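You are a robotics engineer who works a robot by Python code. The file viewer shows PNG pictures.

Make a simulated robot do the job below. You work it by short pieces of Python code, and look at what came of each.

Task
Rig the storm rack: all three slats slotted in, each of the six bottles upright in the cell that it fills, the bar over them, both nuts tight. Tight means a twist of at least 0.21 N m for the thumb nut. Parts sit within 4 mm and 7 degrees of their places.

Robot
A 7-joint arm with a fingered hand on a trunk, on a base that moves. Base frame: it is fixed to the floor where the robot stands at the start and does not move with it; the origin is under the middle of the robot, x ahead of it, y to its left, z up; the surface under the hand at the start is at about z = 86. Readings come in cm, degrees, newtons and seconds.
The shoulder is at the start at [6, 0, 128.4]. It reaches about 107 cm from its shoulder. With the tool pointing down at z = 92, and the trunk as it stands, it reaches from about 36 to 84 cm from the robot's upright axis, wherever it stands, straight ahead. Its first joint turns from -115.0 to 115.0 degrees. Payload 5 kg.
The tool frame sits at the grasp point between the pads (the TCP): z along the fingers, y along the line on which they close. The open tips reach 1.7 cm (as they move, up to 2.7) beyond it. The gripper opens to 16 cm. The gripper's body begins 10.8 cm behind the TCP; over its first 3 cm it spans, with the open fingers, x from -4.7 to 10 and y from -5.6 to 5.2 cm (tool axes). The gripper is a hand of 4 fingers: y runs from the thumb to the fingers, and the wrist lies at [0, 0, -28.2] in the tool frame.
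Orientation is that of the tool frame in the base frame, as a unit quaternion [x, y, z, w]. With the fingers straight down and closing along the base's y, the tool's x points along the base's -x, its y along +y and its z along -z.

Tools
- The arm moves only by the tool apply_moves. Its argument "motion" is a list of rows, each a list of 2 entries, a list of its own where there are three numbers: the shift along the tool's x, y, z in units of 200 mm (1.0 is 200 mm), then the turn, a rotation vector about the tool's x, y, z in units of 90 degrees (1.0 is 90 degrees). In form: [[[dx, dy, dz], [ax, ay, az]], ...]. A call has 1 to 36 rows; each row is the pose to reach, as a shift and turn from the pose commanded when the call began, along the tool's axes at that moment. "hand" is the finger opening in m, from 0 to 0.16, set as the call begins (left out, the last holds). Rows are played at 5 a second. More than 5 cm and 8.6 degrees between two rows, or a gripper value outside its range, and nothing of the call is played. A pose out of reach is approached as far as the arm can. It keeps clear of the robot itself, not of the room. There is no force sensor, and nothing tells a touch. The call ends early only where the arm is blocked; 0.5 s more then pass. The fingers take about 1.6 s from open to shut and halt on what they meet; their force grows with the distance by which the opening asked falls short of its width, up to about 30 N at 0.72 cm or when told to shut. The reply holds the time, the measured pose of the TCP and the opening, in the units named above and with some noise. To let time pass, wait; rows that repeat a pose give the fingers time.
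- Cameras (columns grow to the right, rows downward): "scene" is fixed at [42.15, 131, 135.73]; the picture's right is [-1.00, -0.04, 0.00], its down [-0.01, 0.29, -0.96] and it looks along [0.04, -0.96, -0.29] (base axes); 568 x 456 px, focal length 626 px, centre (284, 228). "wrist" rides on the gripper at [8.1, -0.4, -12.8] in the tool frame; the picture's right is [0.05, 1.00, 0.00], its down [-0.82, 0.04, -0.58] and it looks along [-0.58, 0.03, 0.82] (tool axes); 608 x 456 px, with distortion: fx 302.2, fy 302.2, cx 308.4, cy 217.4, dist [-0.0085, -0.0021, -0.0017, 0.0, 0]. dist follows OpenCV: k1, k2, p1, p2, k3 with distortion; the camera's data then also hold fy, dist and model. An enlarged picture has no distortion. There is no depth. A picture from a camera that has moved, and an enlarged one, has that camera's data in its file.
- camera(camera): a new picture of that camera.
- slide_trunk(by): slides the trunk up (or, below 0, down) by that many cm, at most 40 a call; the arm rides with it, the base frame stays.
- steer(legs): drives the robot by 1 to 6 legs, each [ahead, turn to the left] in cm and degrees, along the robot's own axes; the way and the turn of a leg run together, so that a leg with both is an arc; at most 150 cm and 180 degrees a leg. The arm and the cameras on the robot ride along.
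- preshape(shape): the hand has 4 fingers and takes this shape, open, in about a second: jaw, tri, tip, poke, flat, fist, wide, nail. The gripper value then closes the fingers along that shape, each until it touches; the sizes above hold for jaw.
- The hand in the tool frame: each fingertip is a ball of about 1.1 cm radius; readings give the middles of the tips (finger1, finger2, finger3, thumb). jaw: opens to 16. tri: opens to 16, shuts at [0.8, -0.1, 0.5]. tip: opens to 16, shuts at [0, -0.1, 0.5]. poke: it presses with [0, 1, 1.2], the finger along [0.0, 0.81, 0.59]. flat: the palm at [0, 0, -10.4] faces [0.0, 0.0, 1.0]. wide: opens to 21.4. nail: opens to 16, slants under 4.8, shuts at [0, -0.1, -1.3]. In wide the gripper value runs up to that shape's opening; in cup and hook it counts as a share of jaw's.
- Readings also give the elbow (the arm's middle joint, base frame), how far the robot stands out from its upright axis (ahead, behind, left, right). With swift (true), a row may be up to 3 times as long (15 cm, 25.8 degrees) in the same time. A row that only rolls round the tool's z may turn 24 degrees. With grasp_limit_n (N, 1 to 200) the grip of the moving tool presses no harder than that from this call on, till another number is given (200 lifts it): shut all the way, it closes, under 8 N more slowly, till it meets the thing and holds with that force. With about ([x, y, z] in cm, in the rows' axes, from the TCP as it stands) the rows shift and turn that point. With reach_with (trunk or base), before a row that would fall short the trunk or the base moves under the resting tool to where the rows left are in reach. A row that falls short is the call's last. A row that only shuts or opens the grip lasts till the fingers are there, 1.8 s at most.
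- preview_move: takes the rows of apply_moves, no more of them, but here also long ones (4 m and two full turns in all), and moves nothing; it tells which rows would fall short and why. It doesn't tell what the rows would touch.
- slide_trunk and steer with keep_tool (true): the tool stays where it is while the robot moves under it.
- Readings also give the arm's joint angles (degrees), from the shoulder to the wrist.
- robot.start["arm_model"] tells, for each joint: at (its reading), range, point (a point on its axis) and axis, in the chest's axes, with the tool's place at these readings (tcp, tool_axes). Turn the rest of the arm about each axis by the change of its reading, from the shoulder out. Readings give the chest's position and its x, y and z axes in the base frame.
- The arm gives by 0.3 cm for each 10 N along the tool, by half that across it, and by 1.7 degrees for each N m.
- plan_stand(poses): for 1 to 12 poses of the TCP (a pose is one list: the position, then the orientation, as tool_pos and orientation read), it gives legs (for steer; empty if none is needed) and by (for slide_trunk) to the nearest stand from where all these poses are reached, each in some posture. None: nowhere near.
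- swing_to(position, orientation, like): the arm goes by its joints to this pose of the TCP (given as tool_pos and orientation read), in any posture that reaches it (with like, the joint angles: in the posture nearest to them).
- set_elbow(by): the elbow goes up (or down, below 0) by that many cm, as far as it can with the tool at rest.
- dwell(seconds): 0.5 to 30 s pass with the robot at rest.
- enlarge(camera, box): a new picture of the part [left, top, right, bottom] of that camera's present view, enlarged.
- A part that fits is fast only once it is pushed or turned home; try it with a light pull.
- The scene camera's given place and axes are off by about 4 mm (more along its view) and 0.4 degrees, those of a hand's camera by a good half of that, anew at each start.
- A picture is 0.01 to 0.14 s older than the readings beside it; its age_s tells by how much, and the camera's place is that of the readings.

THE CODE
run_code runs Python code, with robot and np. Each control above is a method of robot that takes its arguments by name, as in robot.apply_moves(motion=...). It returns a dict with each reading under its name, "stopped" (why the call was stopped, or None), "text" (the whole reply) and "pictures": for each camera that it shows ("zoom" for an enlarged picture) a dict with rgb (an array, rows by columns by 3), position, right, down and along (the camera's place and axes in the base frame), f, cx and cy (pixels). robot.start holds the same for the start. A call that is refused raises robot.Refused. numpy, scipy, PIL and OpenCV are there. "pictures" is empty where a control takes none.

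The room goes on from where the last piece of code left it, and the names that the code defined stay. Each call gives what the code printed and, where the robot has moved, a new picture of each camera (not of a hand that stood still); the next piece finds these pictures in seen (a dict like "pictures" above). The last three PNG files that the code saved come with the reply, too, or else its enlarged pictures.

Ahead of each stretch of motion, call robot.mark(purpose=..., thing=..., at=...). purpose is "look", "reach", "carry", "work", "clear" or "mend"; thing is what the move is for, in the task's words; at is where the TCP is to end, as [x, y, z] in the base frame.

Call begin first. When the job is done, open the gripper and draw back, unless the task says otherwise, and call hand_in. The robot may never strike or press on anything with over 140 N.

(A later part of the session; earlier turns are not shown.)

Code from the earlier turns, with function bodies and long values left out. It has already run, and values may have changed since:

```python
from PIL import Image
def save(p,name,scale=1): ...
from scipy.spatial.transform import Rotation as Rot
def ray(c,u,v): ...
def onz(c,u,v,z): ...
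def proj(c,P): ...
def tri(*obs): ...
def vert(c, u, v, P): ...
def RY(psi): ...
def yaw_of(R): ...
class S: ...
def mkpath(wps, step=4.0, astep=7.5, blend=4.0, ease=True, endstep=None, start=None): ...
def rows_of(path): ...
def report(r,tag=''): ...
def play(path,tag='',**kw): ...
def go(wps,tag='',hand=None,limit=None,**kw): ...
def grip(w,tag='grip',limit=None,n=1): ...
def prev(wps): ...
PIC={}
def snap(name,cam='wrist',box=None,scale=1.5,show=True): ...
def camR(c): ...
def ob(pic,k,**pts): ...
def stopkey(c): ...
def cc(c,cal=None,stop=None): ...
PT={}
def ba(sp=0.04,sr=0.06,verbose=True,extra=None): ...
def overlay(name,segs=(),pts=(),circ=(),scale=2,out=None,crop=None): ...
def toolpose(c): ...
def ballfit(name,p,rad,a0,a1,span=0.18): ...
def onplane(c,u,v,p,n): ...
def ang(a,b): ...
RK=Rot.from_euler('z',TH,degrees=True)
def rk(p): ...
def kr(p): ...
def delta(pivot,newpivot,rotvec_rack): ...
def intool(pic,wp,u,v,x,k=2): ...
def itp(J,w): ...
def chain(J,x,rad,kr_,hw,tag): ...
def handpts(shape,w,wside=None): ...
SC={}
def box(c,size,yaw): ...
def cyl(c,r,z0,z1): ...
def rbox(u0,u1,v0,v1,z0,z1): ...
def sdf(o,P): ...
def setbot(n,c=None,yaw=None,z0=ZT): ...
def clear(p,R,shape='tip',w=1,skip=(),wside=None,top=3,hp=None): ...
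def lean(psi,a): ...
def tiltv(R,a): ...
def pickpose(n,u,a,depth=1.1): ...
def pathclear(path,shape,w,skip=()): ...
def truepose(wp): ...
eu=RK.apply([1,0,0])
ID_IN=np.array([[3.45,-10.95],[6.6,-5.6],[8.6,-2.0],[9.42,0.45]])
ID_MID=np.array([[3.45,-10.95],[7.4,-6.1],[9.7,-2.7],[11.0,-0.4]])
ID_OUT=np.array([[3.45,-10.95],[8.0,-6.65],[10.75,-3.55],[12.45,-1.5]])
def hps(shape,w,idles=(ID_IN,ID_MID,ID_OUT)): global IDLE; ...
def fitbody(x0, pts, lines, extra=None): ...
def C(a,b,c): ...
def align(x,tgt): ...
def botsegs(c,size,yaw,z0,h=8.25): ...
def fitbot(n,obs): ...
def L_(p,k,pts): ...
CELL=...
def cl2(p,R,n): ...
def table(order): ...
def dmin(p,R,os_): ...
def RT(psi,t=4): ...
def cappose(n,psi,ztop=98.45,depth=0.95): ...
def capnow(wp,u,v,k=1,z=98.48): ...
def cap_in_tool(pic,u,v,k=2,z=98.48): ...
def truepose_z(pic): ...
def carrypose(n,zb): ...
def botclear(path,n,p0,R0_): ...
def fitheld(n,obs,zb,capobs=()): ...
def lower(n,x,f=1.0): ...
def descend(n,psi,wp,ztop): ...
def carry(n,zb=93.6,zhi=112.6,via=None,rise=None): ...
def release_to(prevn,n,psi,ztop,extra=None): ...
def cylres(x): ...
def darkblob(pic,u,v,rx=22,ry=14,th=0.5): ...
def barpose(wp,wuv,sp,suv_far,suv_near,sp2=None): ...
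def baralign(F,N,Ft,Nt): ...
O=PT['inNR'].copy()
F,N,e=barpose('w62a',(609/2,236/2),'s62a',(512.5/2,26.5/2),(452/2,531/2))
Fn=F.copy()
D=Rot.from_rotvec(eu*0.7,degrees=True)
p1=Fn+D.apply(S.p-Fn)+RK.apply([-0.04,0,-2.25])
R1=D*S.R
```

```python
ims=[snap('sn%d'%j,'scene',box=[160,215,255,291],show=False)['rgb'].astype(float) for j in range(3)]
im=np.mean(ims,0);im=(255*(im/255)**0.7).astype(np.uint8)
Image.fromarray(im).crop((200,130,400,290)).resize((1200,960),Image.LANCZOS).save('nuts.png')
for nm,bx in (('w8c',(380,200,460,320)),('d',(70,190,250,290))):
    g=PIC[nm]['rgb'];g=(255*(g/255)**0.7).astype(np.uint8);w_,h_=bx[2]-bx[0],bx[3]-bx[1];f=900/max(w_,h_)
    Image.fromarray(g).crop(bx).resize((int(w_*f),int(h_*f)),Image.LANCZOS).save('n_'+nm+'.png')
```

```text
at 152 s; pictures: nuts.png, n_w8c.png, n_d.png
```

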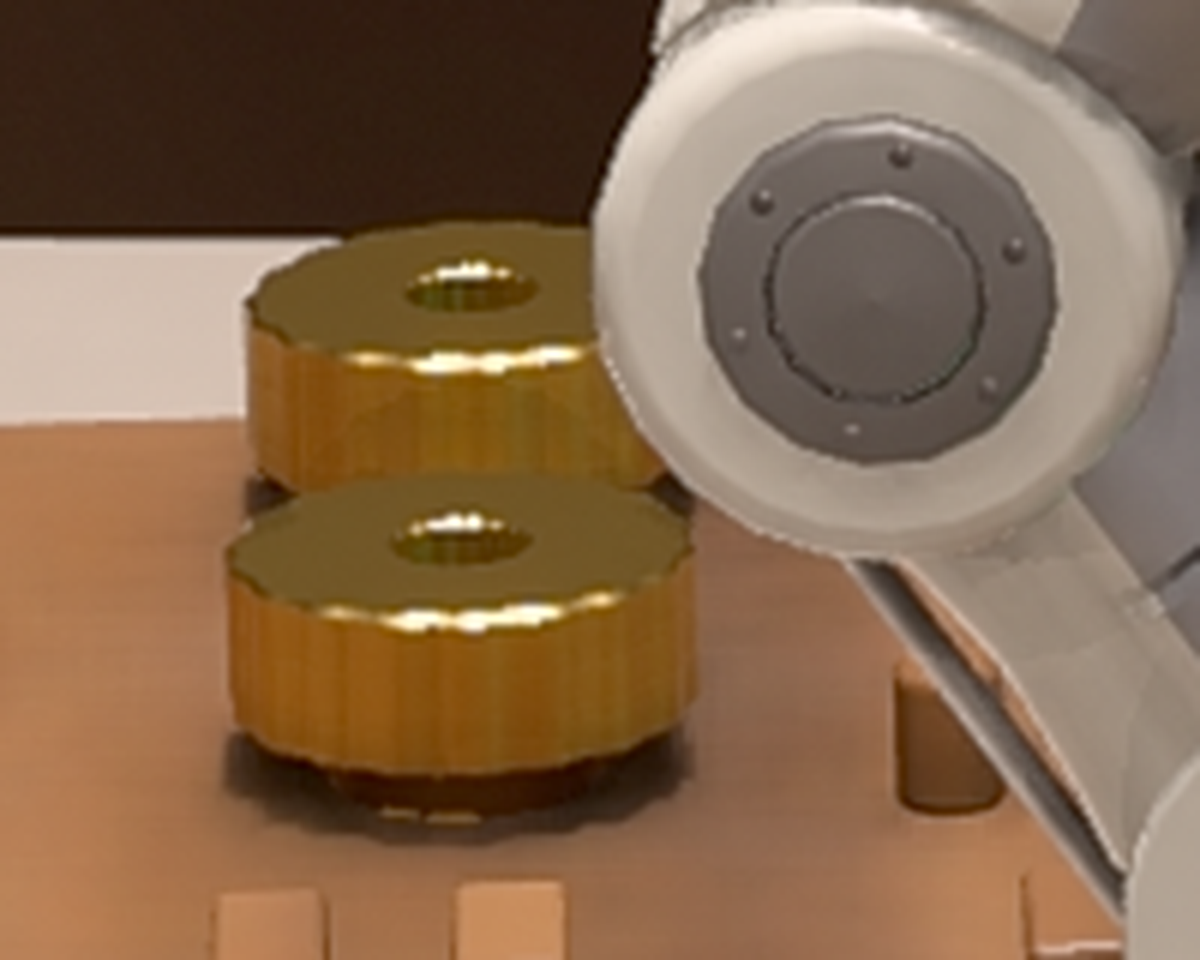

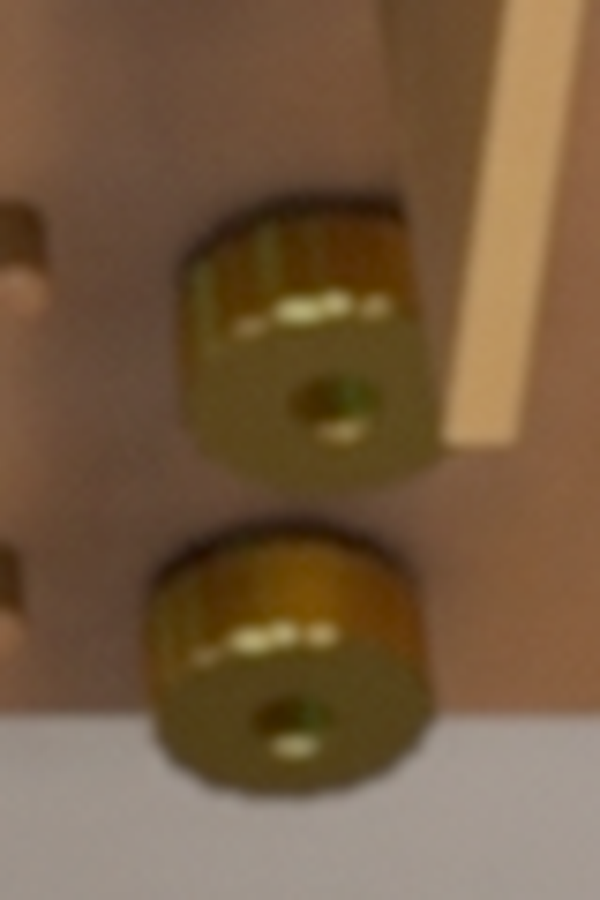

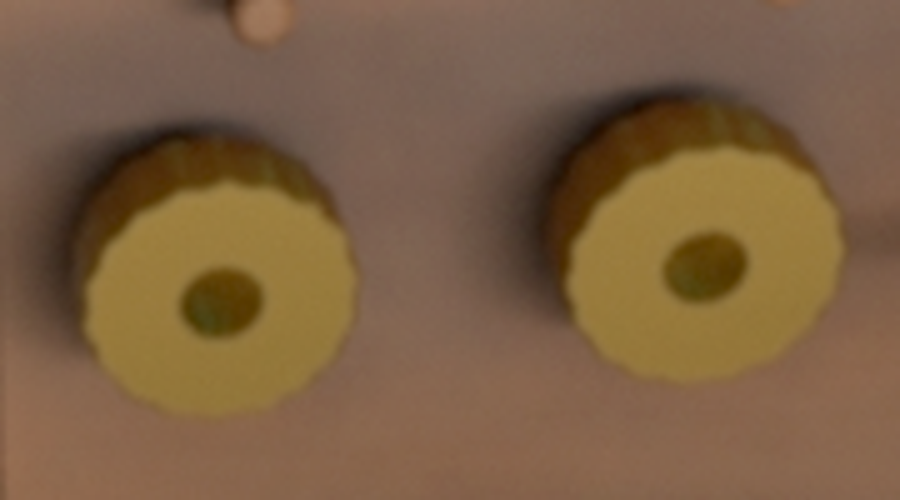

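```python
w=cc('w8c');SC['holders']=[]
for u,v in [(966,541),(1005,540),(854,368),(706,368),(1023,272),(1068,272)]:
    P=onz(w,u/2,v/2,88.55);print(P);SC['holders'].append(box([P[0],P[1],87.85],[0.6,1.6,1.5],8.4))
SC['pegs']=[cyl(PT[n],0.36,87,88.1) for n in('peg1','peg2')]
SC['stand']=[box([*((PT['st2']+PT['st3'])/2)[:2],86.65],[14.9,24.8,1.0],8.4)]
del SC['nuts']
for n in('nutA','nutB'): SC[n]=[cyl(PT[n],1.51,87.8,88.9)];print(PT[n])
SC['bar']=[rbox(2.85,4.95,-22.55,3.9,95.88,97.27)]
for n in CELL:
    b=SC[n];SC[n]=[b[0],cyl(b[1][1],0.76,87.3,99.7),cyl(b[1][1],0.86,97.6,99.7)]
hN=hps('tip',2.5,(ID_IN,ID_MID));hO=hps('tip',4.1,(ID_OUT,))
for n in('nutA','nutB'):
    out=[]
    for psi in range(-90,91,10):
        R=RT(psi,1.5);p=np.array([*PT[n][:2],88.6])-R.apply([0,-.15,.48])
        sk=[n,'stand']+(['nutA'] if n=='nutB' else [])
        out.append('%d:%.2f%s'%(psi,*min(clear(p,R,hp=hN,skip=sk)[0],clear(p,R,hp=hO,skip=sk)[0])[:2]))
    print(n,' '.join(out))
for n in('postF','postN'):
  for zc in (99.8,98.65):
    out=[]
    for psi in range(-240,131,15):
        R=RY(psi);p=np.array([*PT[n][:2],zc+0.48])
        a=clear(p,R,hp=hN,skip=[n])[0];b=clear(p,R,hp=hO,skip=[n])[0]
        out.append('%d:%.1f%s/%.1f%s'%(psi,a[0],a[1][:2],b[0],b[1][:2]))
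    print(n,zc,' '.join(out))
```

```text
[70.37 -7.23 88.55]
[71.82 -6.96 88.55]
[64.02  1.43 88.55]
[59.06  0.72 88.55]
[68.36  6.54 88.55]
[69.78  6.75 88.55]
[65.44 -5.48 88.97]
[ 66.17 -10.68  88.93]
nutA -90:-0.67pegs -80:-0.45pegs -70:0.01pegs -60:0.49pegs -50:0.87pegs -40:0.46holders -30:0.07holders -20:0.13nutB -10:-0.34nutB 0:-0.63nutB 10:-0.70nutB 20:-0.54nutB 30:-0.43holders 40:0.34nutB 50:0.43pegs 60:-0.59holders 70:-0.47pegs 80:-0.64pegs 90:-0.64pegs
nutB -90:-0.67pegs -80:-0.62pegs -70:-0.25pegs -60:0.12holders -50:0.20holders -40:0.54holders -30:0.95holders -20:0.99table -10:0.21holders 0:0.26holders 10:0.99table 20:0.30holders 30:0.20holders 40:0.89holders 50:0.54holders 60:0.18pegs 70:-0.26pegs 80:-0.61pegs 90:-0.64pegs
postF 99.8 -240:1.1ba/1.7ba -225:1.1ba/1.6ba -210:1.1ba/1.2ba -195:1.1ba/1.2ba -180:1.2ba/1.2ba -165:1.1ba/1.1ch -150:1.0ba/1.2ba -135:1.1ba/1.5ba -120:1.1ba/1.6ba -105:1.2ba/1.8ba -90:1.3ba/2.0ba -75:1.2ba/1.9ba -60:1.1ba/1.6ba -45:0.9co/1.2ba -30:0.5vi/1.0ba -15:1.0ba/0.9ba 0:0.4mi/0.9ba 15:1.0ba/0.9ch 30:0.3mi/0.9ch 45:1.0ba/1.1ba 60:1.1ba/1.5ba 75:1.2ba/1.9ba 90:1.4ba/2.1ba 105:1.3ba/2.0ba 120:1.1ba/1.7ba
postF 98.65 -240:0.5ba/1.0ba -225:0.3ba/0.8ba -210:0.0ba/0.4ba -195:0.0ba/0.0ba -180:0.0ba/0.0ba -165:0.0ba/0.0ba -150:0.0ba/0.1ba -135:0.3ba/0.7ba -120:0.3ba/0.9ba -105:0.5ba/1.1ba -90:0.6ba/1.2ba -75:0.6ba/1.2ba -60:0.4ba/1.0ba -45:0.0ba/0.6ba -30:-0.2ba/0.0ba -15:-0.2ba/-0.2ba 0:-0.2ba/-0.2ba 15:-0.2ba/-0.2ba 30:-0.2ba/-0.1ba 45:-0.1ba/0.5ba 60:0.4ba/0.9ba 75:0.6ba/1.2ba 90:0.6ba/1.3ba 105:0.6ba/1.2ba 120:0.5ba/1.0ba
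postN 99.8 -240:1.1ba/1.4or -225:0.8or/0.6or -210:-0.9mi/0.0or -195:0.4mi/-0.0or -180:-0.8vi/0.5or -165:-0.5mi/0.9va -150:-0.4vi/0.3va -135:-0.2vi/0.3va -120:1.0va/0.9va -105:1.2ba/1.7va -90:1.3ba/2.0ba -75:1.2ba/1.9ba -60:1.1ba/1.4or -45:1.0ba/0.6or -30:0.7or/0.1or -15:0.7or/0.0or 0:1.0or/0.5or 15:1.1ba/0.9va 30:1.1ba/0.5va 45:1.1ba/0.5va 60:1.1ba/0.9va 75:1.2ba/1.7va 90:1.4ba/2.1ba 105:1.3ba/2.0ba 120:1.1ba/1.4or
postN 98.65 -240:0.5ba/1.0ba -225:0.1ba/0.2or -210:-1.0mi/-0.7or -195:-0.3or/-0.7or -180:-1.0vi/-0.2ba -165:-0.5mi/-0.2ba -150:-0.9vi/-0.4va -135:-0.2vi/-0.4va -120:0.3ba/0.2va -105:0.5ba/1.1ba -90:0.6ba/1.2ba -75:0.6ba/1.2ba -60:0.4ba/0.9ba -45:0.2or/0.1or -30:0.1ba/-0.4or -15:0.0ba/-0.4or 0:0.0ba/0.0ba 15:0.0ba/0.0ba 30:0.0ba/-0.0va 45:0.3ba/-0.0va 60:0.4ba/0.2va 75:0.6ba/1.2ba 90:0.7ba/1.3ba 105:0.6ba/1.3ba 120:0.5ba/1.0ba
at 152 s; pictures: none, as the robot has not moved
```

```python
print(S.p, yaw_of(S.R))
print(S.last['text'])
```

```text
[50.95 24.96 95.77] 92.2736669664001
time: 151.6
tool_pos: [51.05, 24.99, 95.71]
orientation: [0.72, -0.693, -0.034, -0.013]
width: 1.4
shape: nail
fingertips: [[2.96, 9.48, 0.39], [0.05, 1.66, -1.23], [-2.95, 10.03, 0.32], [0.0, -2.13, -1.5]]
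joint angles: [3.4, 47.8, 37.5, 109.0, -50.9, 43.0, -135.8]
elbow: [37.03, 0.74, 152.33]
joints allow a turn about the tool's z of: [360.0, -40.0]
trunk travel left (down, up): [-89.3, 9.7]
robot x, y, heading: [0.16, 0.19, 0.0]
stands out: [60.1, 30.2, 34.5, 34.5]
chest position: [-0.1, -0.08, 128.76]
chest axes: [[1.0, 0.0, 0.0001], [0.0, 1.0, -0.0001], [-0.0001, 0.0001, 1.0]]
at 152 s; pictures: none, as the robot has not moved
```

```python
snap('s_all','scene',scale=1.6)
snap('s_nuts','scene',box=[160,215,255,291],scale=1.5)
snap('w_now','wrist',scale=1.5)
print(ID_IN,ID_MID,ID_OUT)
print(list(SC.keys()))
print({k:np.round(v,2) for k,v in PT.items() if 'nut' in k or 'post' in k})
```

```text
[[  3.45 -10.95]
 [  6.6   -5.6 ]
 [  8.6   -2.  ]
 [  9.42   0.45]] [[  3.45 -10.95]
 [  7.4   -6.1 ]
 [  9.7   -2.7 ]
 [ 11.    -0.4 ]] [[  3.45 -10.95]
 [  8.    -6.65]
 [ 10.75  -3.55]
 [ 12.45  -1.5 ]]
['table', 'walls', 'long', 'postN', 'postF', 'violet', 'cherry', 'coffee', 'vanilla', 'mint', 'orange', 'x2', 'x1', 'base', 'holders', 'pegs', 'stand', 'nutA', 'nutB', 'bar']
{'nutA': array([65.44, -5.48, 88.97]), 'nutB': array([ 66.17, -10.68,  88.93]), 'postF': array([51.3 , 22.95, 98.48]), 'postN': array([50.23, 46.73, 98.59])}
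at 152 s; pictures: s_all.png, s_nuts.png, w_now.png
```

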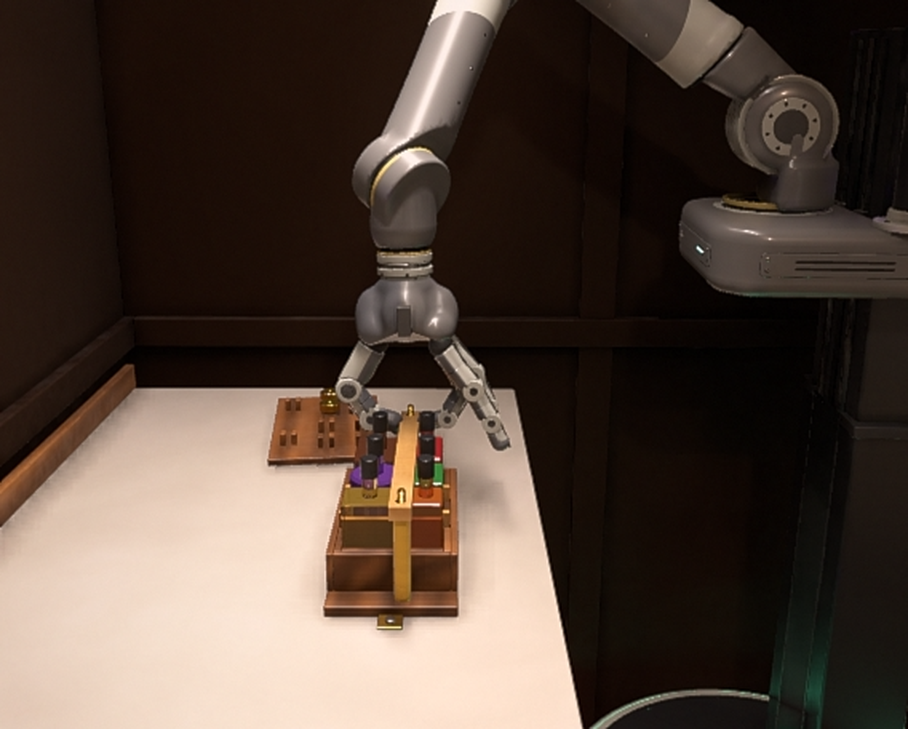

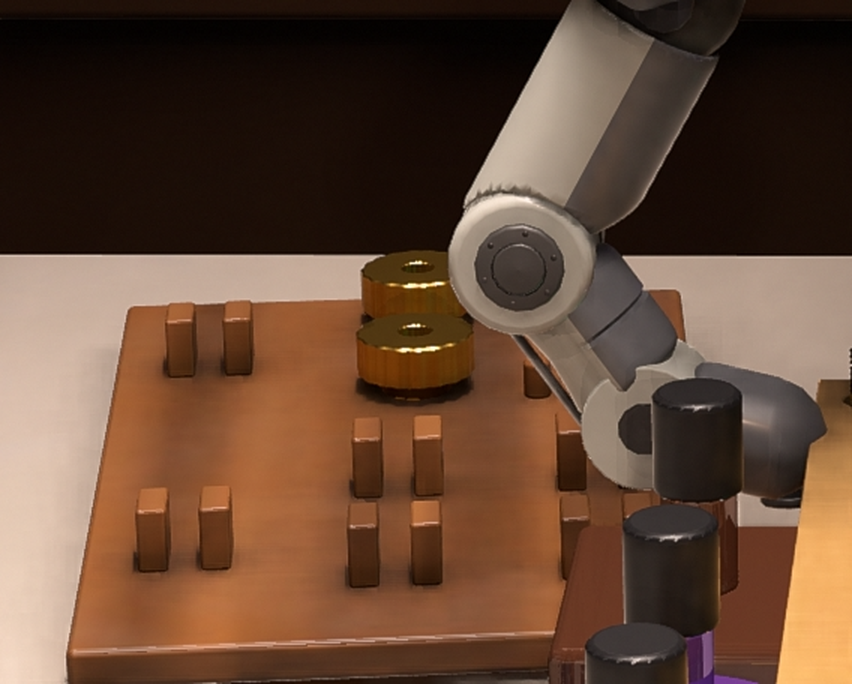

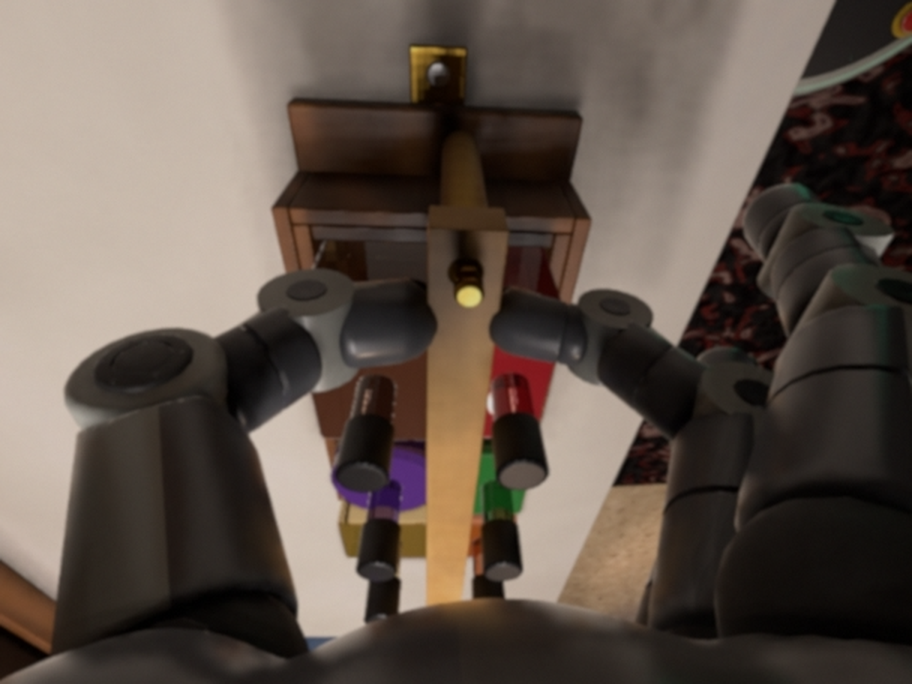

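```python
robot.mark(purpose='clear',thing='the bar',at=[float(S.p[0]),float(S.p[1]),105.0])
grip(3.1,'open')
snap('w_open','wrist',box=[210,90,410,260],scale=1.0)
snap('s_open','scene',box=[215,250,310,345],scale=1.2)
```

```text
open t 153.1 stop None pos [50.99, 25.04, 95.62] err [ 0.04  0.08 -0.15] rot err [ 0.22  0.   -0.03] yaw 92.2 w 3.16 
   J [3.4, 47.9, 37.4, 109.0, -50.9, 42.9, -135.7] tips [[3.01, 12.29, -1.45], [-0.04, 2.6, -1.18], [-2.98, 12.36, -1.27], [-0.07, -2.78, -1.41]]
at 153 s; pictures: scene, wrist, w_open.png, s_open.png
```

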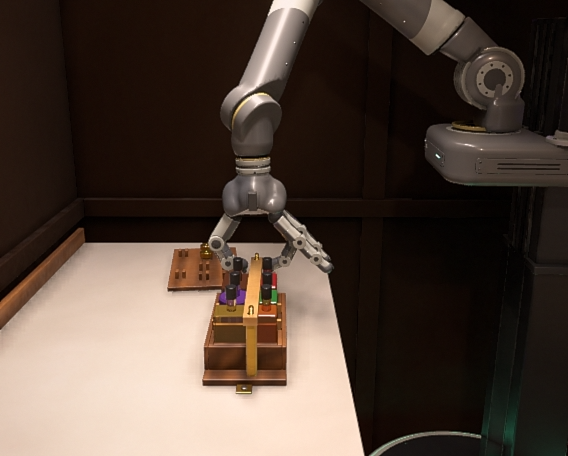

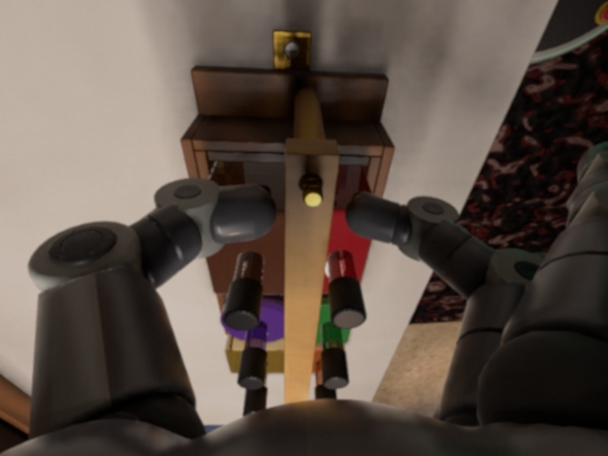

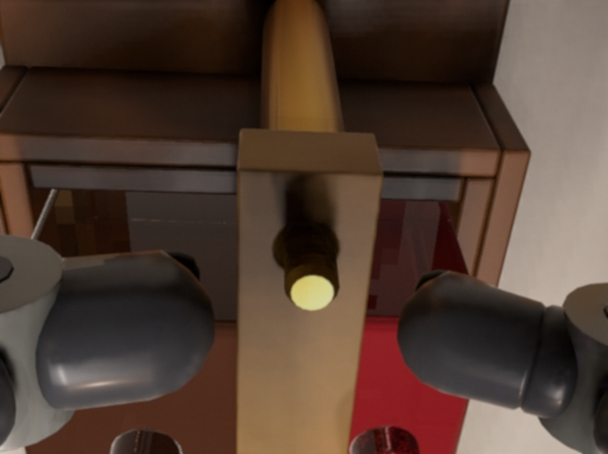

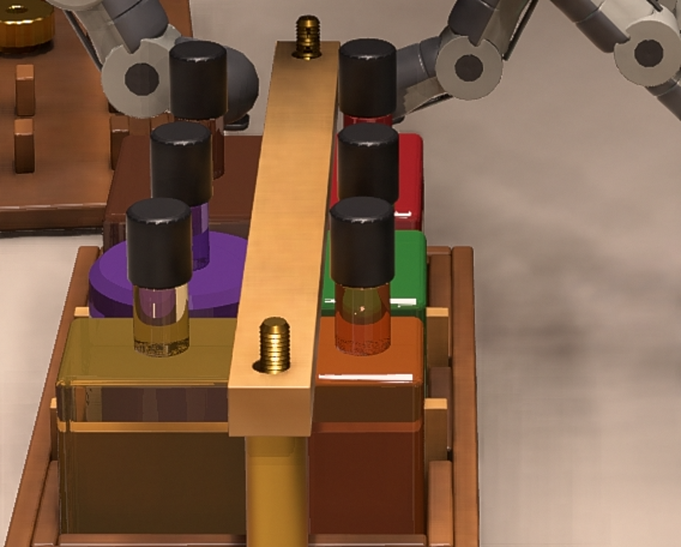

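```python
hO=hps('tip',4.2)
for nm,sk in (('nutB',('nutB',)),('nutA',('nutA','nutB'))):
    print(nm)
    for psi in range(-120,131,10):
        R=RT(psi,2)
        c=PT[nm].copy();c[2]=88.6
        p=c-R.apply([0,-.15,.48])
        print(psi,clear(p,R,hp=hO,skip=sk,top=3))
```

```text
nutB
-120 [(-0.04, 'stand', 'Tnail'), (0.15, 'pegs', 'Ttip'), (1.01, 'table', 'Tnail')]
-110 [(-0.33, 'pegs', 'Ttip'), (-0.04, 'stand', 'Tnail'), (1.01, 'table', 'Tnail')]
-100 [(-0.68, 'pegs', 'Ttip'), (-0.04, 'stand', 'Tnail'), (1.01, 'table', 'Tnail')]
-90 [(-0.7, 'pegs', 'Ttip'), (-0.04, 'stand', 'Tnail'), (1.01, 'table', 'Tnail')]
-80 [(-0.65, 'pegs', 'Ttip'), (-0.04, 'stand', 'Tnail'), (0.98, 'holders', 'F2tip')]
-70 [(-0.26, 'pegs', 'Ttip'), (-0.04, 'stand', 'Tnail'), (0.45, 'holders', 'F2tip')]
-60 [(-0.04, 'stand', 'Tnail'), (0.12, 'holders', 'F2tip'), (0.23, 'pegs', 'Ttip')]
-50 [(-0.04, 'stand', 'Tnail'), (0.2, 'holders', 'F2tip'), (0.74, 'pegs', 'Ttip')]
-40 [(-0.04, 'stand', 'Tnail'), (0.54, 'holders', 'F2tip'), (1.01, 'table', 'Tnail')]
-30 [(-0.04, 'stand', 'Tnail'), (0.66, 'nutA', 'F2tip'), (0.98, 'holders', 'F2tip')]
-20 [(-0.02, 'stand', 'F2nail'), (0.05, 'nutA', 'F2tip'), (1.01, 'table', 'Tnail')]
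-10 [(-0.49, 'nutA', 'F2tip'), (-0.02, 'stand', 'F2nail'), (0.21, 'holders', 'F1nail')]
0 [(-0.81, 'nutA', 'F2tip'), (-0.02, 'stand', 'F2nail'), (0.34, 'holders', 'F1tip')]
10 [(-0.85, 'nutA', 'F2tip'), (-0.02, 'stand', 'F2nail'), (1.01, 'table', 'Tnail')]
20 [(-0.72, 'nutA', 'F2tip'), (-0.02, 'stand', 'F2nail'), (0.38, 'holders', 'F3tip')]
30 [(-0.29, 'nutA', 'F2tip'), (-0.02, 'stand', 'F2nail'), (0.19, 'holders', 'F3nail')]
40 [(-0.02, 'stand', 'F2nail'), (0.29, 'nutA', 'F2tip'), (0.97, 'holders', 'F3nail')]
50 [(-0.04, 'stand', 'Tnail'), (0.65, 'holders', 'F3nail'), (0.76, 'pegs', 'F2tip')]
60 [(-0.04, 'stand', 'Tnail'), (0.25, 'pegs', 'F2tip'), (1.01, 'table', 'Tnail')]
70 [(-0.23, 'pegs', 'F2tip'), (-0.04, 'stand', 'Tnail'), (1.01, 'table', 'Tnail')]
80 [(-0.58, 'pegs', 'F2tip'), (-0.04, 'stand', 'Tnail'), (1.01, 'table', 'Tnail')]
90 [(-0.61, 'pegs', 'F2tip'), (-0.04, 'stand', 'Tnail'), (1.01, 'table', 'Tnail')]
100 [(-0.54, 'pegs', 'F2tip'), (-0.04, 'stand', 'Tnail'), (1.01, 'table', 'Tnail')]
110 [(-0.16, 'pegs', 'F2tip'), (-0.04, 'stand', 'Tnail'), (0.57, 'holders', 'Ttip')]
120 [(-0.04, 'stand', 'Tnail'), (0.32, 'holders', 'Ttip'), (0.33, 'pegs', 'F2tip')]
130 [(-0.04, 'stand', 'Tnail'), (0.38, 'holders', 'Ttip'), (0.84, 'pegs', 'F2tip')]
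nutA
-120 [(-0.08, 'pegs', 'Ttip'), (-0.04, 'stand', 'Tnail'), (0.39, 'holders', 'F2tip')]
-110 [(-0.53, 'pegs', 'Ttip'), (-0.04, 'stand', 'Tnail'), (0.09, 'holders', 'F2tip')]
-100 [(-0.7, 'pegs', 'Ttip'), (-0.04, 'stand', 'Tnail'), (-0.02, 'holders', 'F2tip')]
-90 [(-0.7, 'pegs', 'Ttip'), (-0.04, 'stand', 'Tnail'), (0.29, 'holders', 'F2tip')]
-80 [(-0.47, 'pegs', 'Ttip'), (-0.04, 'stand', 'Tnail'), (0.83, 'holders', 'F2tip')]
-70 [(-0.04, 'stand', 'Tnail'), (0.0, 'pegs', 'Ttip'), (1.01, 'table', 'Tnail')]
-60 [(-0.04, 'stand', 'Tnail'), (0.51, 'pegs', 'Ttip'), (1.01, 'table', 'Tnail')]
-50 [(-0.04, 'stand', 'Tnail'), (1.01, 'table', 'Tnail'), (1.02, 'pegs', 'Ttip')]
-40 [(-0.04, 'stand', 'Tnail'), (0.54, 'holders', 'F1tip'), (1.01, 'table', 'Tnail')]
-30 [(-0.04, 'stand', 'Tnail'), (0.17, 'holders', 'F1tip'), (1.01, 'table', 'Tnail')]
-20 [(-0.04, 'stand', 'Tnail'), (0.93, 'holders', 'F1nail'), (1.01, 'table', 'Tnail')]
-10 [(-0.04, 'stand', 'Tnail'), (0.56, 'holders', 'F3tip'), (1.01, 'table', 'Tnail')]
0 [(-0.04, 'stand', 'Tnail'), (0.17, 'holders', 'F3tip'), (1.01, 'table', 'Tnail')]
10 [(-0.04, 'stand', 'Tnail'), (0.85, 'holders', 'F3tip'), (1.01, 'table', 'Tnail')]
20 [(-0.1, 'holders', 'F1tip'), (-0.04, 'stand', 'Tnail'), (1.01, 'table', 'Tnail')]
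30 [(-0.4, 'holders', 'F1tip'), (-0.04, 'stand', 'Tnail'), (1.01, 'table', 'Tnail')]
40 [(-0.04, 'stand', 'Tnail'), (0.79, 'holders', 'F1tip'), (1.01, 'table', 'Tnail')]
50 [(-0.04, 'stand', 'Tnail'), (0.52, 'pegs', 'F2tip'), (0.57, 'holders', 'F3tip')]
60 [(-0.54, 'holders', 'F3tip'), (-0.04, 'stand', 'Tnail'), (0.01, 'pegs', 'F2tip')]
70 [(-0.44, 'pegs', 'F2tip'), (-0.04, 'stand', 'Tnail'), (0.23, 'holders', 'F3tip')]
80 [(-0.61, 'pegs', 'F2tip'), (-0.04, 'stand', 'Tnail'), (0.16, 'holders', 'Ttip')]
90 [(-0.61, 'pegs', 'F2tip'), (-0.04, 'stand', 'Tnail'), (0.41, 'holders', 'Ttip')]
100 [(-0.37, 'pegs', 'F2tip'), (-0.04, 'stand', 'Tnail'), (0.87, 'holders', 'Ttip')]
110 [(-0.04, 'stand', 'Tnail'), (0.1, 'pegs', 'F2tip'), (1.01, 'table', 'Tnail')]
120 [(-0.04, 'stand', 'Tnail'), (0.61, 'pegs', 'F2tip'), (1.01, 'table', 'Tnail')]
130 [(-0.04, 'stand', 'Tnail'), (1.01, 'table', 'Tnail'), (1.12, 'pegs', 'F2tip')]
at 153 s; pictures: none, as the robot has not moved
```

```python
hO=hps('tip',4.0)
nm='nutA'
for psi in list(range(36,56,2))+list(range(-58,-40,2))+[110,115,120,125,130]:
    R=RT(psi,2)
    c=PT[nm].copy();c[2]=88.7
    p=c-R.apply([0,-.15,.48])
    print(psi,clear(p,R,hp=hO,skip=('nutA','stand','table'),top=3))
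print(SC['holders'][:3],len(SC['holders']));print(SC['pegs'])
for psi in (45,120,128):
    prev([(PT['nutA']+[0,0,0.2],RT(psi,2))])
```

```text
36 [(0.16, 'nutB', 'Ttip'), (0.36, 'holders', 'F1tip'), (1.22, 'pegs', 'F2tip')]
38 [(0.26, 'nutB', 'Ttip'), (0.59, 'holders', 'F1tip'), (1.12, 'pegs', 'F2tip')]
40 [(0.37, 'nutB', 'Ttip'), (0.82, 'holders', 'F1tip'), (1.02, 'pegs', 'F2tip')]
42 [(0.47, 'nutB', 'Ttip'), (0.92, 'pegs', 'F2tip'), (1.04, 'holders', 'F1tip')]
44 [(0.58, 'nutB', 'Ttip'), (0.82, 'pegs', 'F2tip'), (1.23, 'holders', 'Tk')]
46 [(0.69, 'nutB', 'Ttip'), (0.72, 'pegs', 'F2tip'), (1.18, 'holders', 'Tk')]
48 [(0.63, 'pegs', 'F2tip'), (0.8, 'nutB', 'Ttip'), (0.89, 'holders', 'F3tip')]
50 [(0.53, 'pegs', 'F2tip'), (0.59, 'holders', 'F3tip'), (0.92, 'nutB', 'Ttip')]
52 [(0.3, 'holders', 'F3tip'), (0.43, 'pegs', 'F2tip'), (1.03, 'nutB', 'Ttip')]
54 [(0.04, 'holders', 'F3tip'), (0.33, 'pegs', 'F2tip'), (1.14, 'nutB', 'Ttip')]
-58 [(0.62, 'pegs', 'Ttip'), (2.15, 'holders', 'F2tip'), (2.23, 'nutB', 'Ttip')]
-56 [(0.72, 'pegs', 'Ttip'), (2.13, 'nutB', 'Ttip'), (2.26, 'holders', 'F2tip')]
-54 [(0.81, 'pegs', 'Ttip'), (2.02, 'nutB', 'Ttip'), (2.37, 'holders', 'F2tip')]
-52 [(0.91, 'pegs', 'Ttip'), (1.91, 'nutB', 'Ttip'), (2.29, 'holders', 'F1tip')]
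-50 [(1.01, 'pegs', 'Ttip'), (1.81, 'nutB', 'Ttip'), (1.96, 'holders', 'F1tip')]
-48 [(1.11, 'pegs', 'Ttip'), (1.62, 'holders', 'F1tip'), (1.7, 'nutB', 'Ttip')]
-46 [(1.2, 'pegs', 'Ttip'), (1.3, 'holders', 'F1tip'), (1.59, 'nutB', 'Ttip')]
-44 [(1.02, 'holders', 'F1tip'), (1.3, 'pegs', 'Ttip'), (1.48, 'nutB', 'Ttip')]
-42 [(0.78, 'holders', 'F1tip'), (1.37, 'nutB', 'Ttip'), (1.39, 'pegs', 'Ttip')]
110 [(0.12, 'pegs', 'F2tip'), (1.45, 'holders', 'Ttip'), (2.94, 'nutB', 'F2tip')]
115 [(0.36, 'pegs', 'F2tip'), (1.72, 'holders', 'Ttip'), (2.68, 'nutB', 'F2tip')]
120 [(0.61, 'pegs', 'F2tip'), (2.0, 'holders', 'Ttip'), (2.41, 'nutB', 'F2tip')]
125 [(0.86, 'pegs', 'F2tip'), (2.14, 'nutB', 'F2tip'), (2.27, 'holders', 'Ttip')]
130 [(1.11, 'pegs', 'F2tip'), (1.87, 'nutB', 'F2tip'), (2.53, 'holders', 'Ttip')]
[('box', array([70.37, -7.23, 87.85]), array([0.3 , 0.8 , 0.75]), 8.4), ('box', array([71.82, -6.96, 87.85]), array([0.3 , 0.8 , 0.75]), 8.4), ('box', array([64.02,  1.43, 87.85]), array([0.3 , 0.8 , 0.75]), 8.4)] 6
[('cyl', array([62.24, -5.15, 87.55]), 0.36, 0.5499999999999972), ('cyl', array([ 63.04, -10.64,  87.55]), 0.36, 0.5499999999999972)]
every row is in reach
fingertips at the last pose, as now bent (base frame): [[54.7, 1.0, 90.8], [63.6, -3.7, 90.2], [58.9, 5.3, 90.7], [67.5, -7.5, 90.3]]
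would fall short: row 1 (row 1: joint 7 at its end (1 is at the shoulder); short by 9.8 cm and 8.0 degrees; another posture of the arm reaches the last pose; with reach_with the robot looks for a place from which the rows are in reach)
fingertips at the last pose, as now bent (base frame): [[56.4, -14.2, 90.8], [63.2, -6.8, 90.2], [53.4, -9.0, 90.7], [67.9, -4.1, 90.3]]
would fall short: row 1 (row 1: joint 7 at its end (1 is at the shoulder); short by 12.4 cm and 13.0 degrees; another posture of the arm reaches the last pose; with reach_with the robot looks for a place from which the rows are in reach)
fingertips at the last pose, as now bent (base frame): [[57.7, -15.4, 90.8], [63.4, -7.1, 90.2], [54.0, -10.7, 90.7], [67.7, -3.8, 90.3]]
at 153 s; pictures: scene, wrist
```

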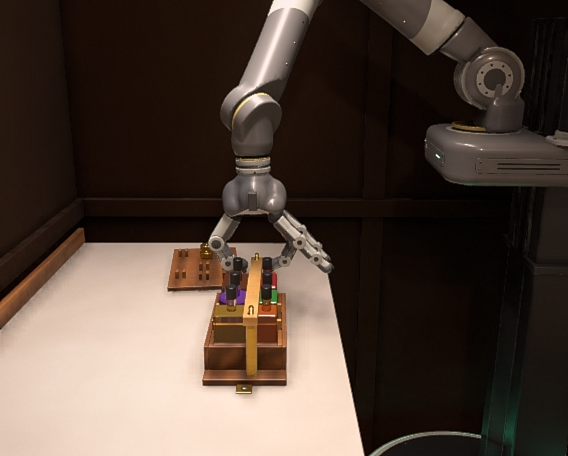

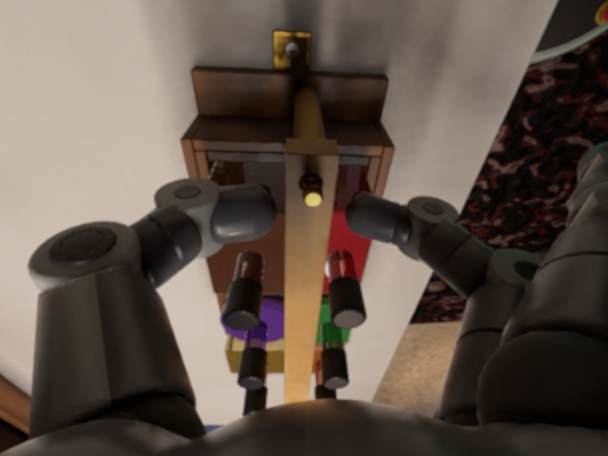

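```python
Rp=RT(46,2)
cA=PT['nutA'].copy();cA[2]=88.7
pA=cA-Rp.apply([0,-.15,.48])
up=S.p+[0,0,8.5]
wps=[(up,S.R),(np.array([57,12,103.5]),RT(70,3)),(pA+[0,0,6.5],Rp)]
path=mkpath(wps,blend=3.5)
hp=hps('tip',3.1)
print(len(path),[clear(p,R,hp=hp,top=1)[0] for p,R in path[:10]])
robot.mark(purpose='clear',thing='the bar',at=[float(x) for x in up])
n1=3
# one flowing path: the first rows draw back from the bar, the rest reach for the nut
robot.mark(purpose='reach',thing='thumb nut',at=[float(x) for x in pA])
r=play(path,'toNutA')
r=robot.preshape(shape='tip');report(r,'preshape')
snap('nA0','wrist',scale=1.5)
snap('nA0z','wrist',box=[210,40,410,210],scale=1.2)
snap('nA0s','scene',box=[160,215,255,291],scale=1.2)
```

```text
12 [(0.31, 'bar', 'Ttip'), (2.68, 'cherry', 'F2tip'), (3.81, 'postF', 'F2nail'), (4.49, 'postF', 'F2nail'), (5.75, 'postF', 'F3tip'), (5.81, 'postF', 'F3tip'), (6.79, 'bar', 'F3nail'), (8.28, 'bar', 'F3nail'), (8.27, 'holders', 'Tnail'), (6.54, 'nutA', 'Tnail')]
toNutA t 156.1 stop None pos [65.29, -5.62, 95.34] err [-0.05 -0.23 -0.34] rot err [ 0.13 -0.04 -0.1 ] yaw 45.9 w 3.17 
   J [25.0, 53.0, 26.9, 90.5, -42.6, 52.6, -136.2] tips [[3.02, 12.38, -1.44], [-0.04, 2.6, -1.18], [-2.97, 12.31, -1.39], [-0.07, -2.78, -1.41]]
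preshape t 157.0 stop None pos [65.3, -5.6, 95.34] err [-0.04 -0.21 -0.34] rot err [ 0.03 -0.09  0.05] yaw 46.1 w 15.92 
   J [25.0, 52.9, 26.9, 90.6, -42.6, 52.5, -136.1] tips [[3.02, 12.38, -1.44], [-0.04, 8.88, 0.63], [-2.97, 12.31, -1.39], [0.04, -8.76, 0.52]]
at 157 s; pictures: scene, wrist, nA0.png, nA0z.png, nA0s.png
```

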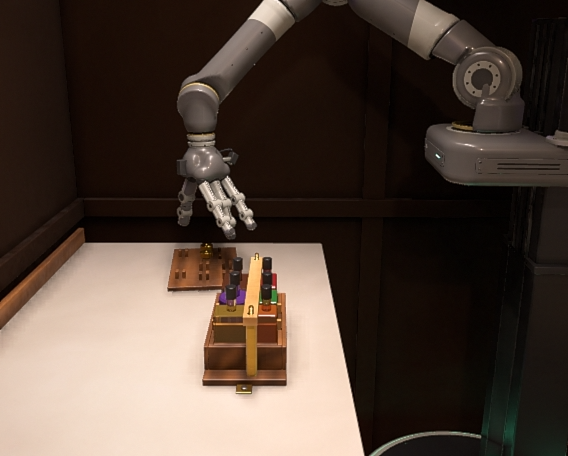

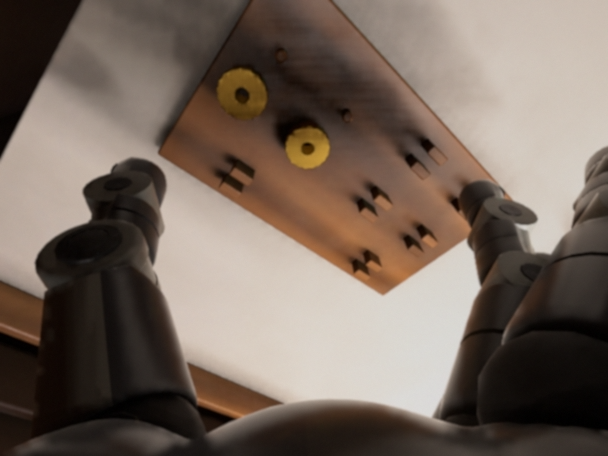

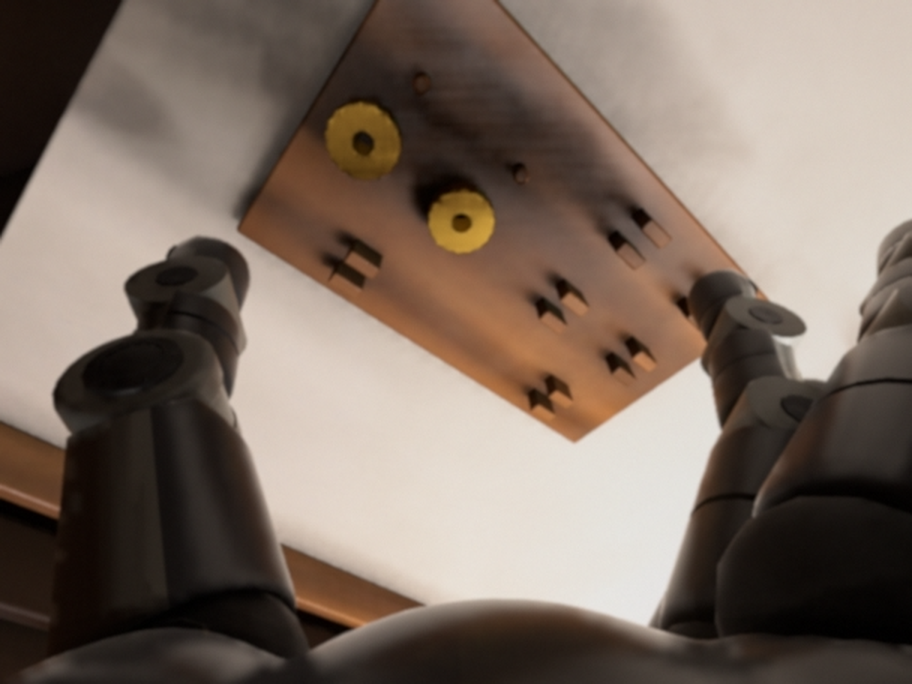

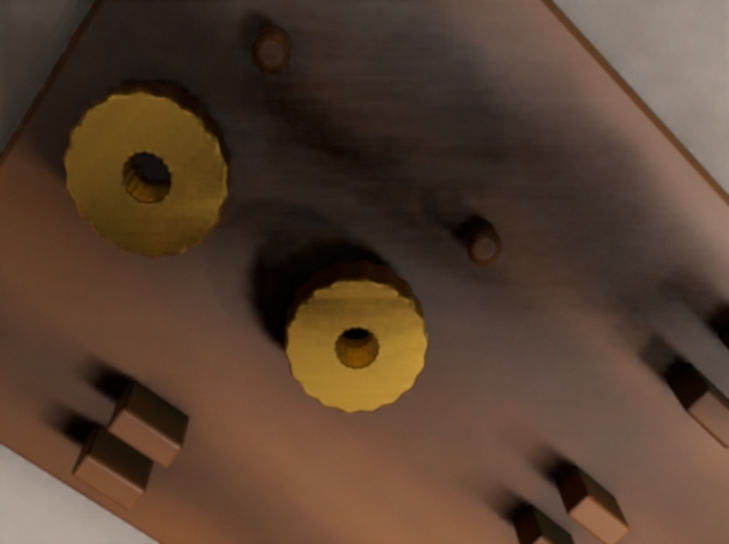

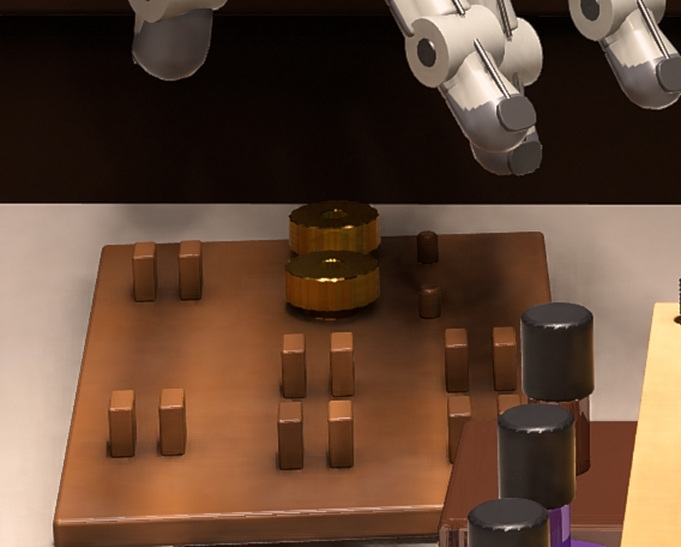

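```python
def goldmask(rgb):
    a=rgb.astype(float);r,g,b=a[...,0],a[...,1],a[...,2]
    return (g>0.72*r)&(b<0.55*g)&(r>70)
import cv2
def topface(name,seed,z,mask=None):
    p=PIC[name];m=(goldmask(p['rgb']) if mask is None else mask).astype(np.uint8)
    n,lab=cv2.connectedComponents(m)
    l=lab[int(seed[1]),int(seed[0])];mm=(lab==l).astype(np.uint8)
    cs,_=cv2.findContours(mm,cv2.RETR_EXTERNAL,cv2.CHAIN_APPROX_NONE);c=max(cs,key=len)[:,0,:].astype(float)
    C=cc(name);P=np.array([onz(C,q,z) for q in c[::3]])
    A=np.c_[2*P[:,:2],np.ones(len(P))];s=np.linalg.lstsq(A,(P[:,:2]**2).sum(1),rcond=None)[0]
    rad=np.sqrt(s[2]+s[0]**2+s[1]**2)
    return s[:2],rad,np.std(np.linalg.norm(P[:,:2]-s[:2],axis=1))
try:
    print(topface('nA0z',(297,325),88.97),PT['nutA'])
    print(topface('nA0z',(90,160),88.93),PT['nutB'])
except Exception as e: print(e)
```

```text
onz() missing 1 required positional argument: 'z'
at 157 s; pictures: none, as the robot has not moved
```

```python
def topface(name,seed,z,mask=None):
    p=PIC[name];m=(goldmask(p['rgb']) if mask is None else mask).astype(np.uint8)
    n,lab=cv2.connectedComponents(m)
    l=lab[int(seed[1]),int(seed[0])];mm=(lab==l).astype(np.uint8)
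    cs,_=cv2.findContours(mm,cv2.RETR_EXTERNAL,cv2.CHAIN_APPROX_NONE);c=max(cs,key=len)[:,0,:].astype(float)
    C=cc(name);P=np.array([onz(C,q[0],q[1],z) for q in c[::3]])
    A=np.c_[2*P[:,:2],np.ones(len(P))];s=np.linalg.lstsq(A,(P[:,:2]**2).sum(1),rcond=None)[0]
    rad=np.sqrt(s[2]+s[0]**2+s[1]**2)
    return s[:2],rad,np.std(np.linalg.norm(P[:,:2]-s[:2],axis=1))
print(topface('nA0z',(297,325),88.97),PT['nutA'])
print(topface('nA0z',(90,160),88.93),PT['nutB'])
print(onz(cc('nA0z'),357/1.2,347/1.2,88.97),onz(cc('nA0z'),147.5/1.2,177/1.2,88.93))
print(toolpose('nA0z')[0],PIC['nA0z']['meas'][0],S.p)
```

```text
(array([65.59, -5.26]), np.float64(1.1728055086795028), np.float64(0.3866229547952103)) [65.44 -5.48 88.97]
(array([65.31, -5.3 ]), np.float64(7.616620467717797), np.float64(1.1666520168300551)) [ 66.17 -10.68  88.93]
[65.5  -5.48 88.97] [ 66.26 -10.64  88.93]
[65.43 -5.58 95.48] [65.3  -5.6  95.34] [65.34 -5.39 95.68]
at 157 s; pictures: none, as the robot has not moved
```

```python
cA=np.array([65.48,-5.48,88.7])
pA=cA-Rp.apply([0,-.15,.48])
corr=np.array([0.0,0.15,0.0])
tgt=pA+corr+[0,0,1.6]
p0=S.p.copy()
fr=[0.12,0.3,0.5,0.7,0.86,0.96,1.0]
play([(p0+(tgt-p0)*f,Rp) for f in fr],'overA',hand=4.0)
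snap('nA1z','wrist',box=[210,90,410,260],scale=1.2)
snap('nA1s','scene',box=[170,215,245,275],scale=1.2)
print(toolpose('nA1z')[0],S.p)
```

```text
overA t 158.9 stop None pos [65.29, -5.23, 90.53] err [-0.09  0.01 -0.25] rot err [ 0.03 -0.09  0.05] yaw 46.1 w 5.85 
   J [23.4, 57.9, 25.2, 89.0, -43.5, 48.5, -133.5] tips [[3.02, 12.38, -1.44], [-0.02, 3.29, 0.57], [-2.97, 12.31, -1.39], [-0.02, -4.98, 0.41]]
[65.49 -5.32 90.66] [65.38 -5.24 90.78]
at 159 s; pictures: scene, wrist, nA1z.png, nA1s.png
```

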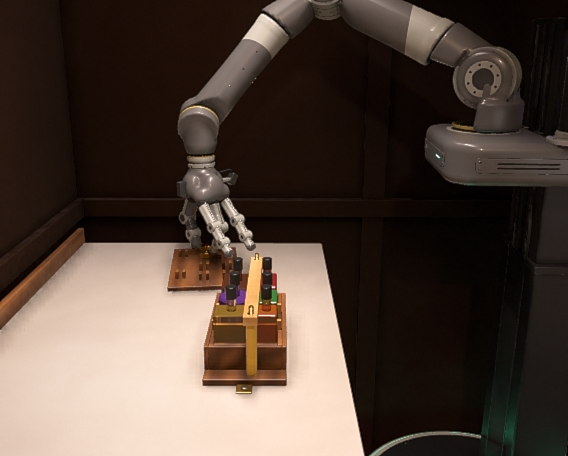

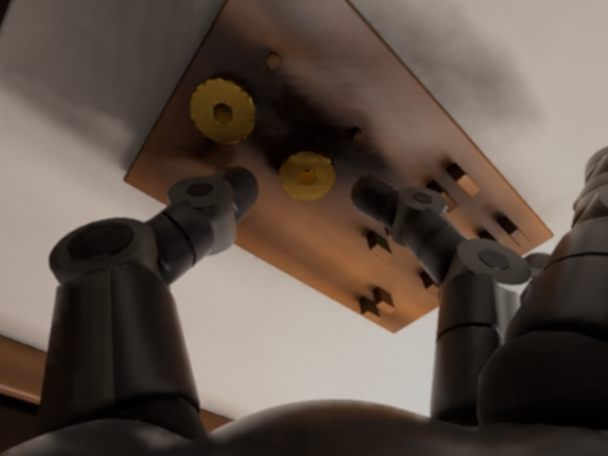

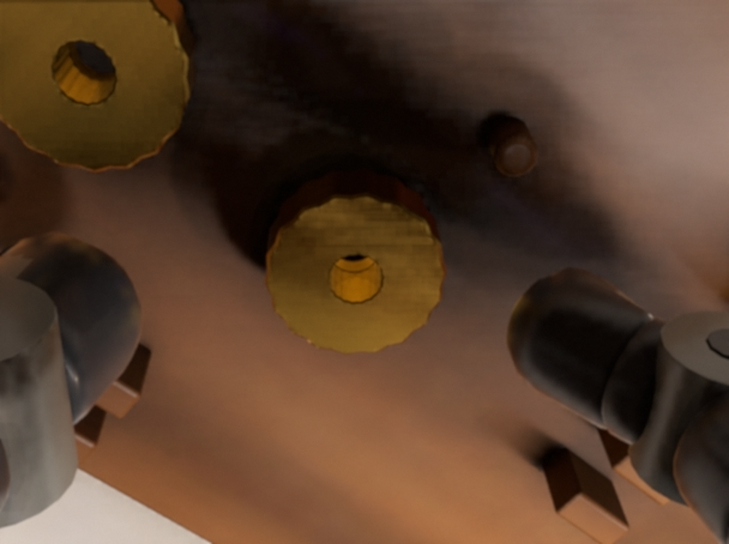

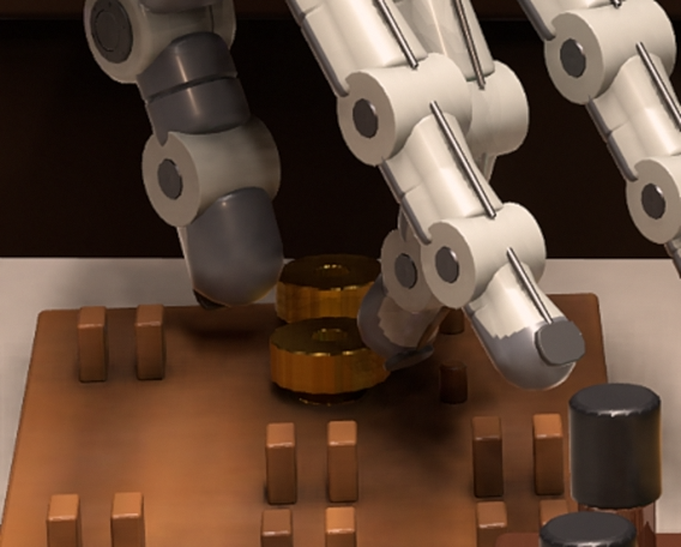

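```python
r=robot.camera(camera='wrist');print(r['text'])
snap('nA2z','wrist',box=[210,90,410,260],scale=1.2)
snap('nA2s','scene',box=[170,215,245,275],scale=1.2)
print(toolpose('nA2z')[0],S.p)
```

```text
taken
[65.49 -5.33 90.67] [65.38 -5.24 90.78]
at 159 s; pictures: nA2z.png, nA2s.png
```

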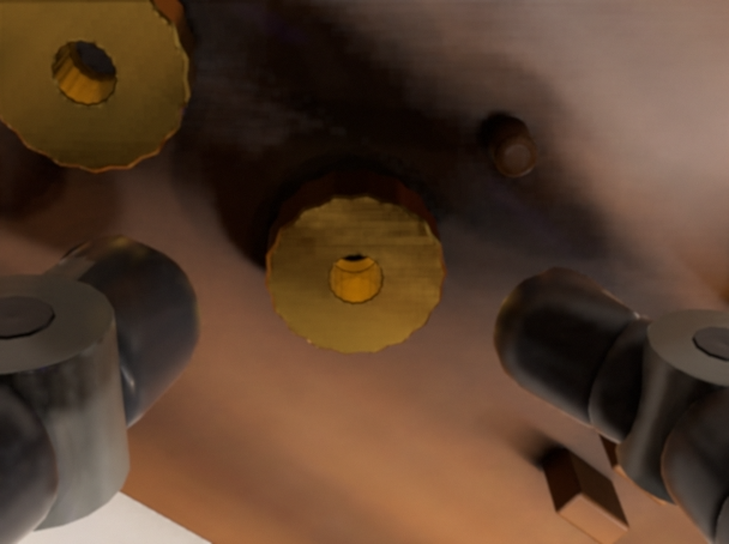

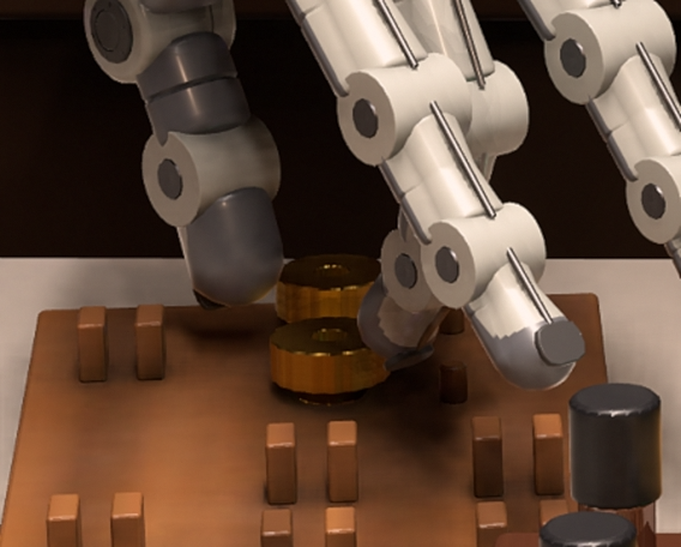

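```python
q=onz(cc('nA2z'),356/1.2,278/1.2,88.97);tp,tR=toolpose('nA2z')
print(q,tp,tR.inv().apply(q-tp))
# where it would be after a vertical descent of 1.55
print(tR.inv().apply(q-(tp-[0,0,1.55])))
# rim check for the height
for z in (88.8,88.97,89.15):
    a=onz(cc('nA2z'),267/1.2,272/1.2,z);b=onz(cc('nA2z'),444/1.2,278/1.2,z);print(z,np.linalg.norm(a-b),(a+b)/2)
```

```text
[65.43 -5.63 88.97] [65.49 -5.33 90.67] [ 0.26 -0.22  1.7 ]
[ 0.25 -0.17  0.15]
88.8 2.979446111709062 [65.45 -5.6  88.8 ]
88.97 2.944634729449315 [65.4  -5.67 88.97]
89.15 2.9077756188213413 [65.34 -5.74 89.15]
at 159 s; pictures: none, as the robot has not moved
```

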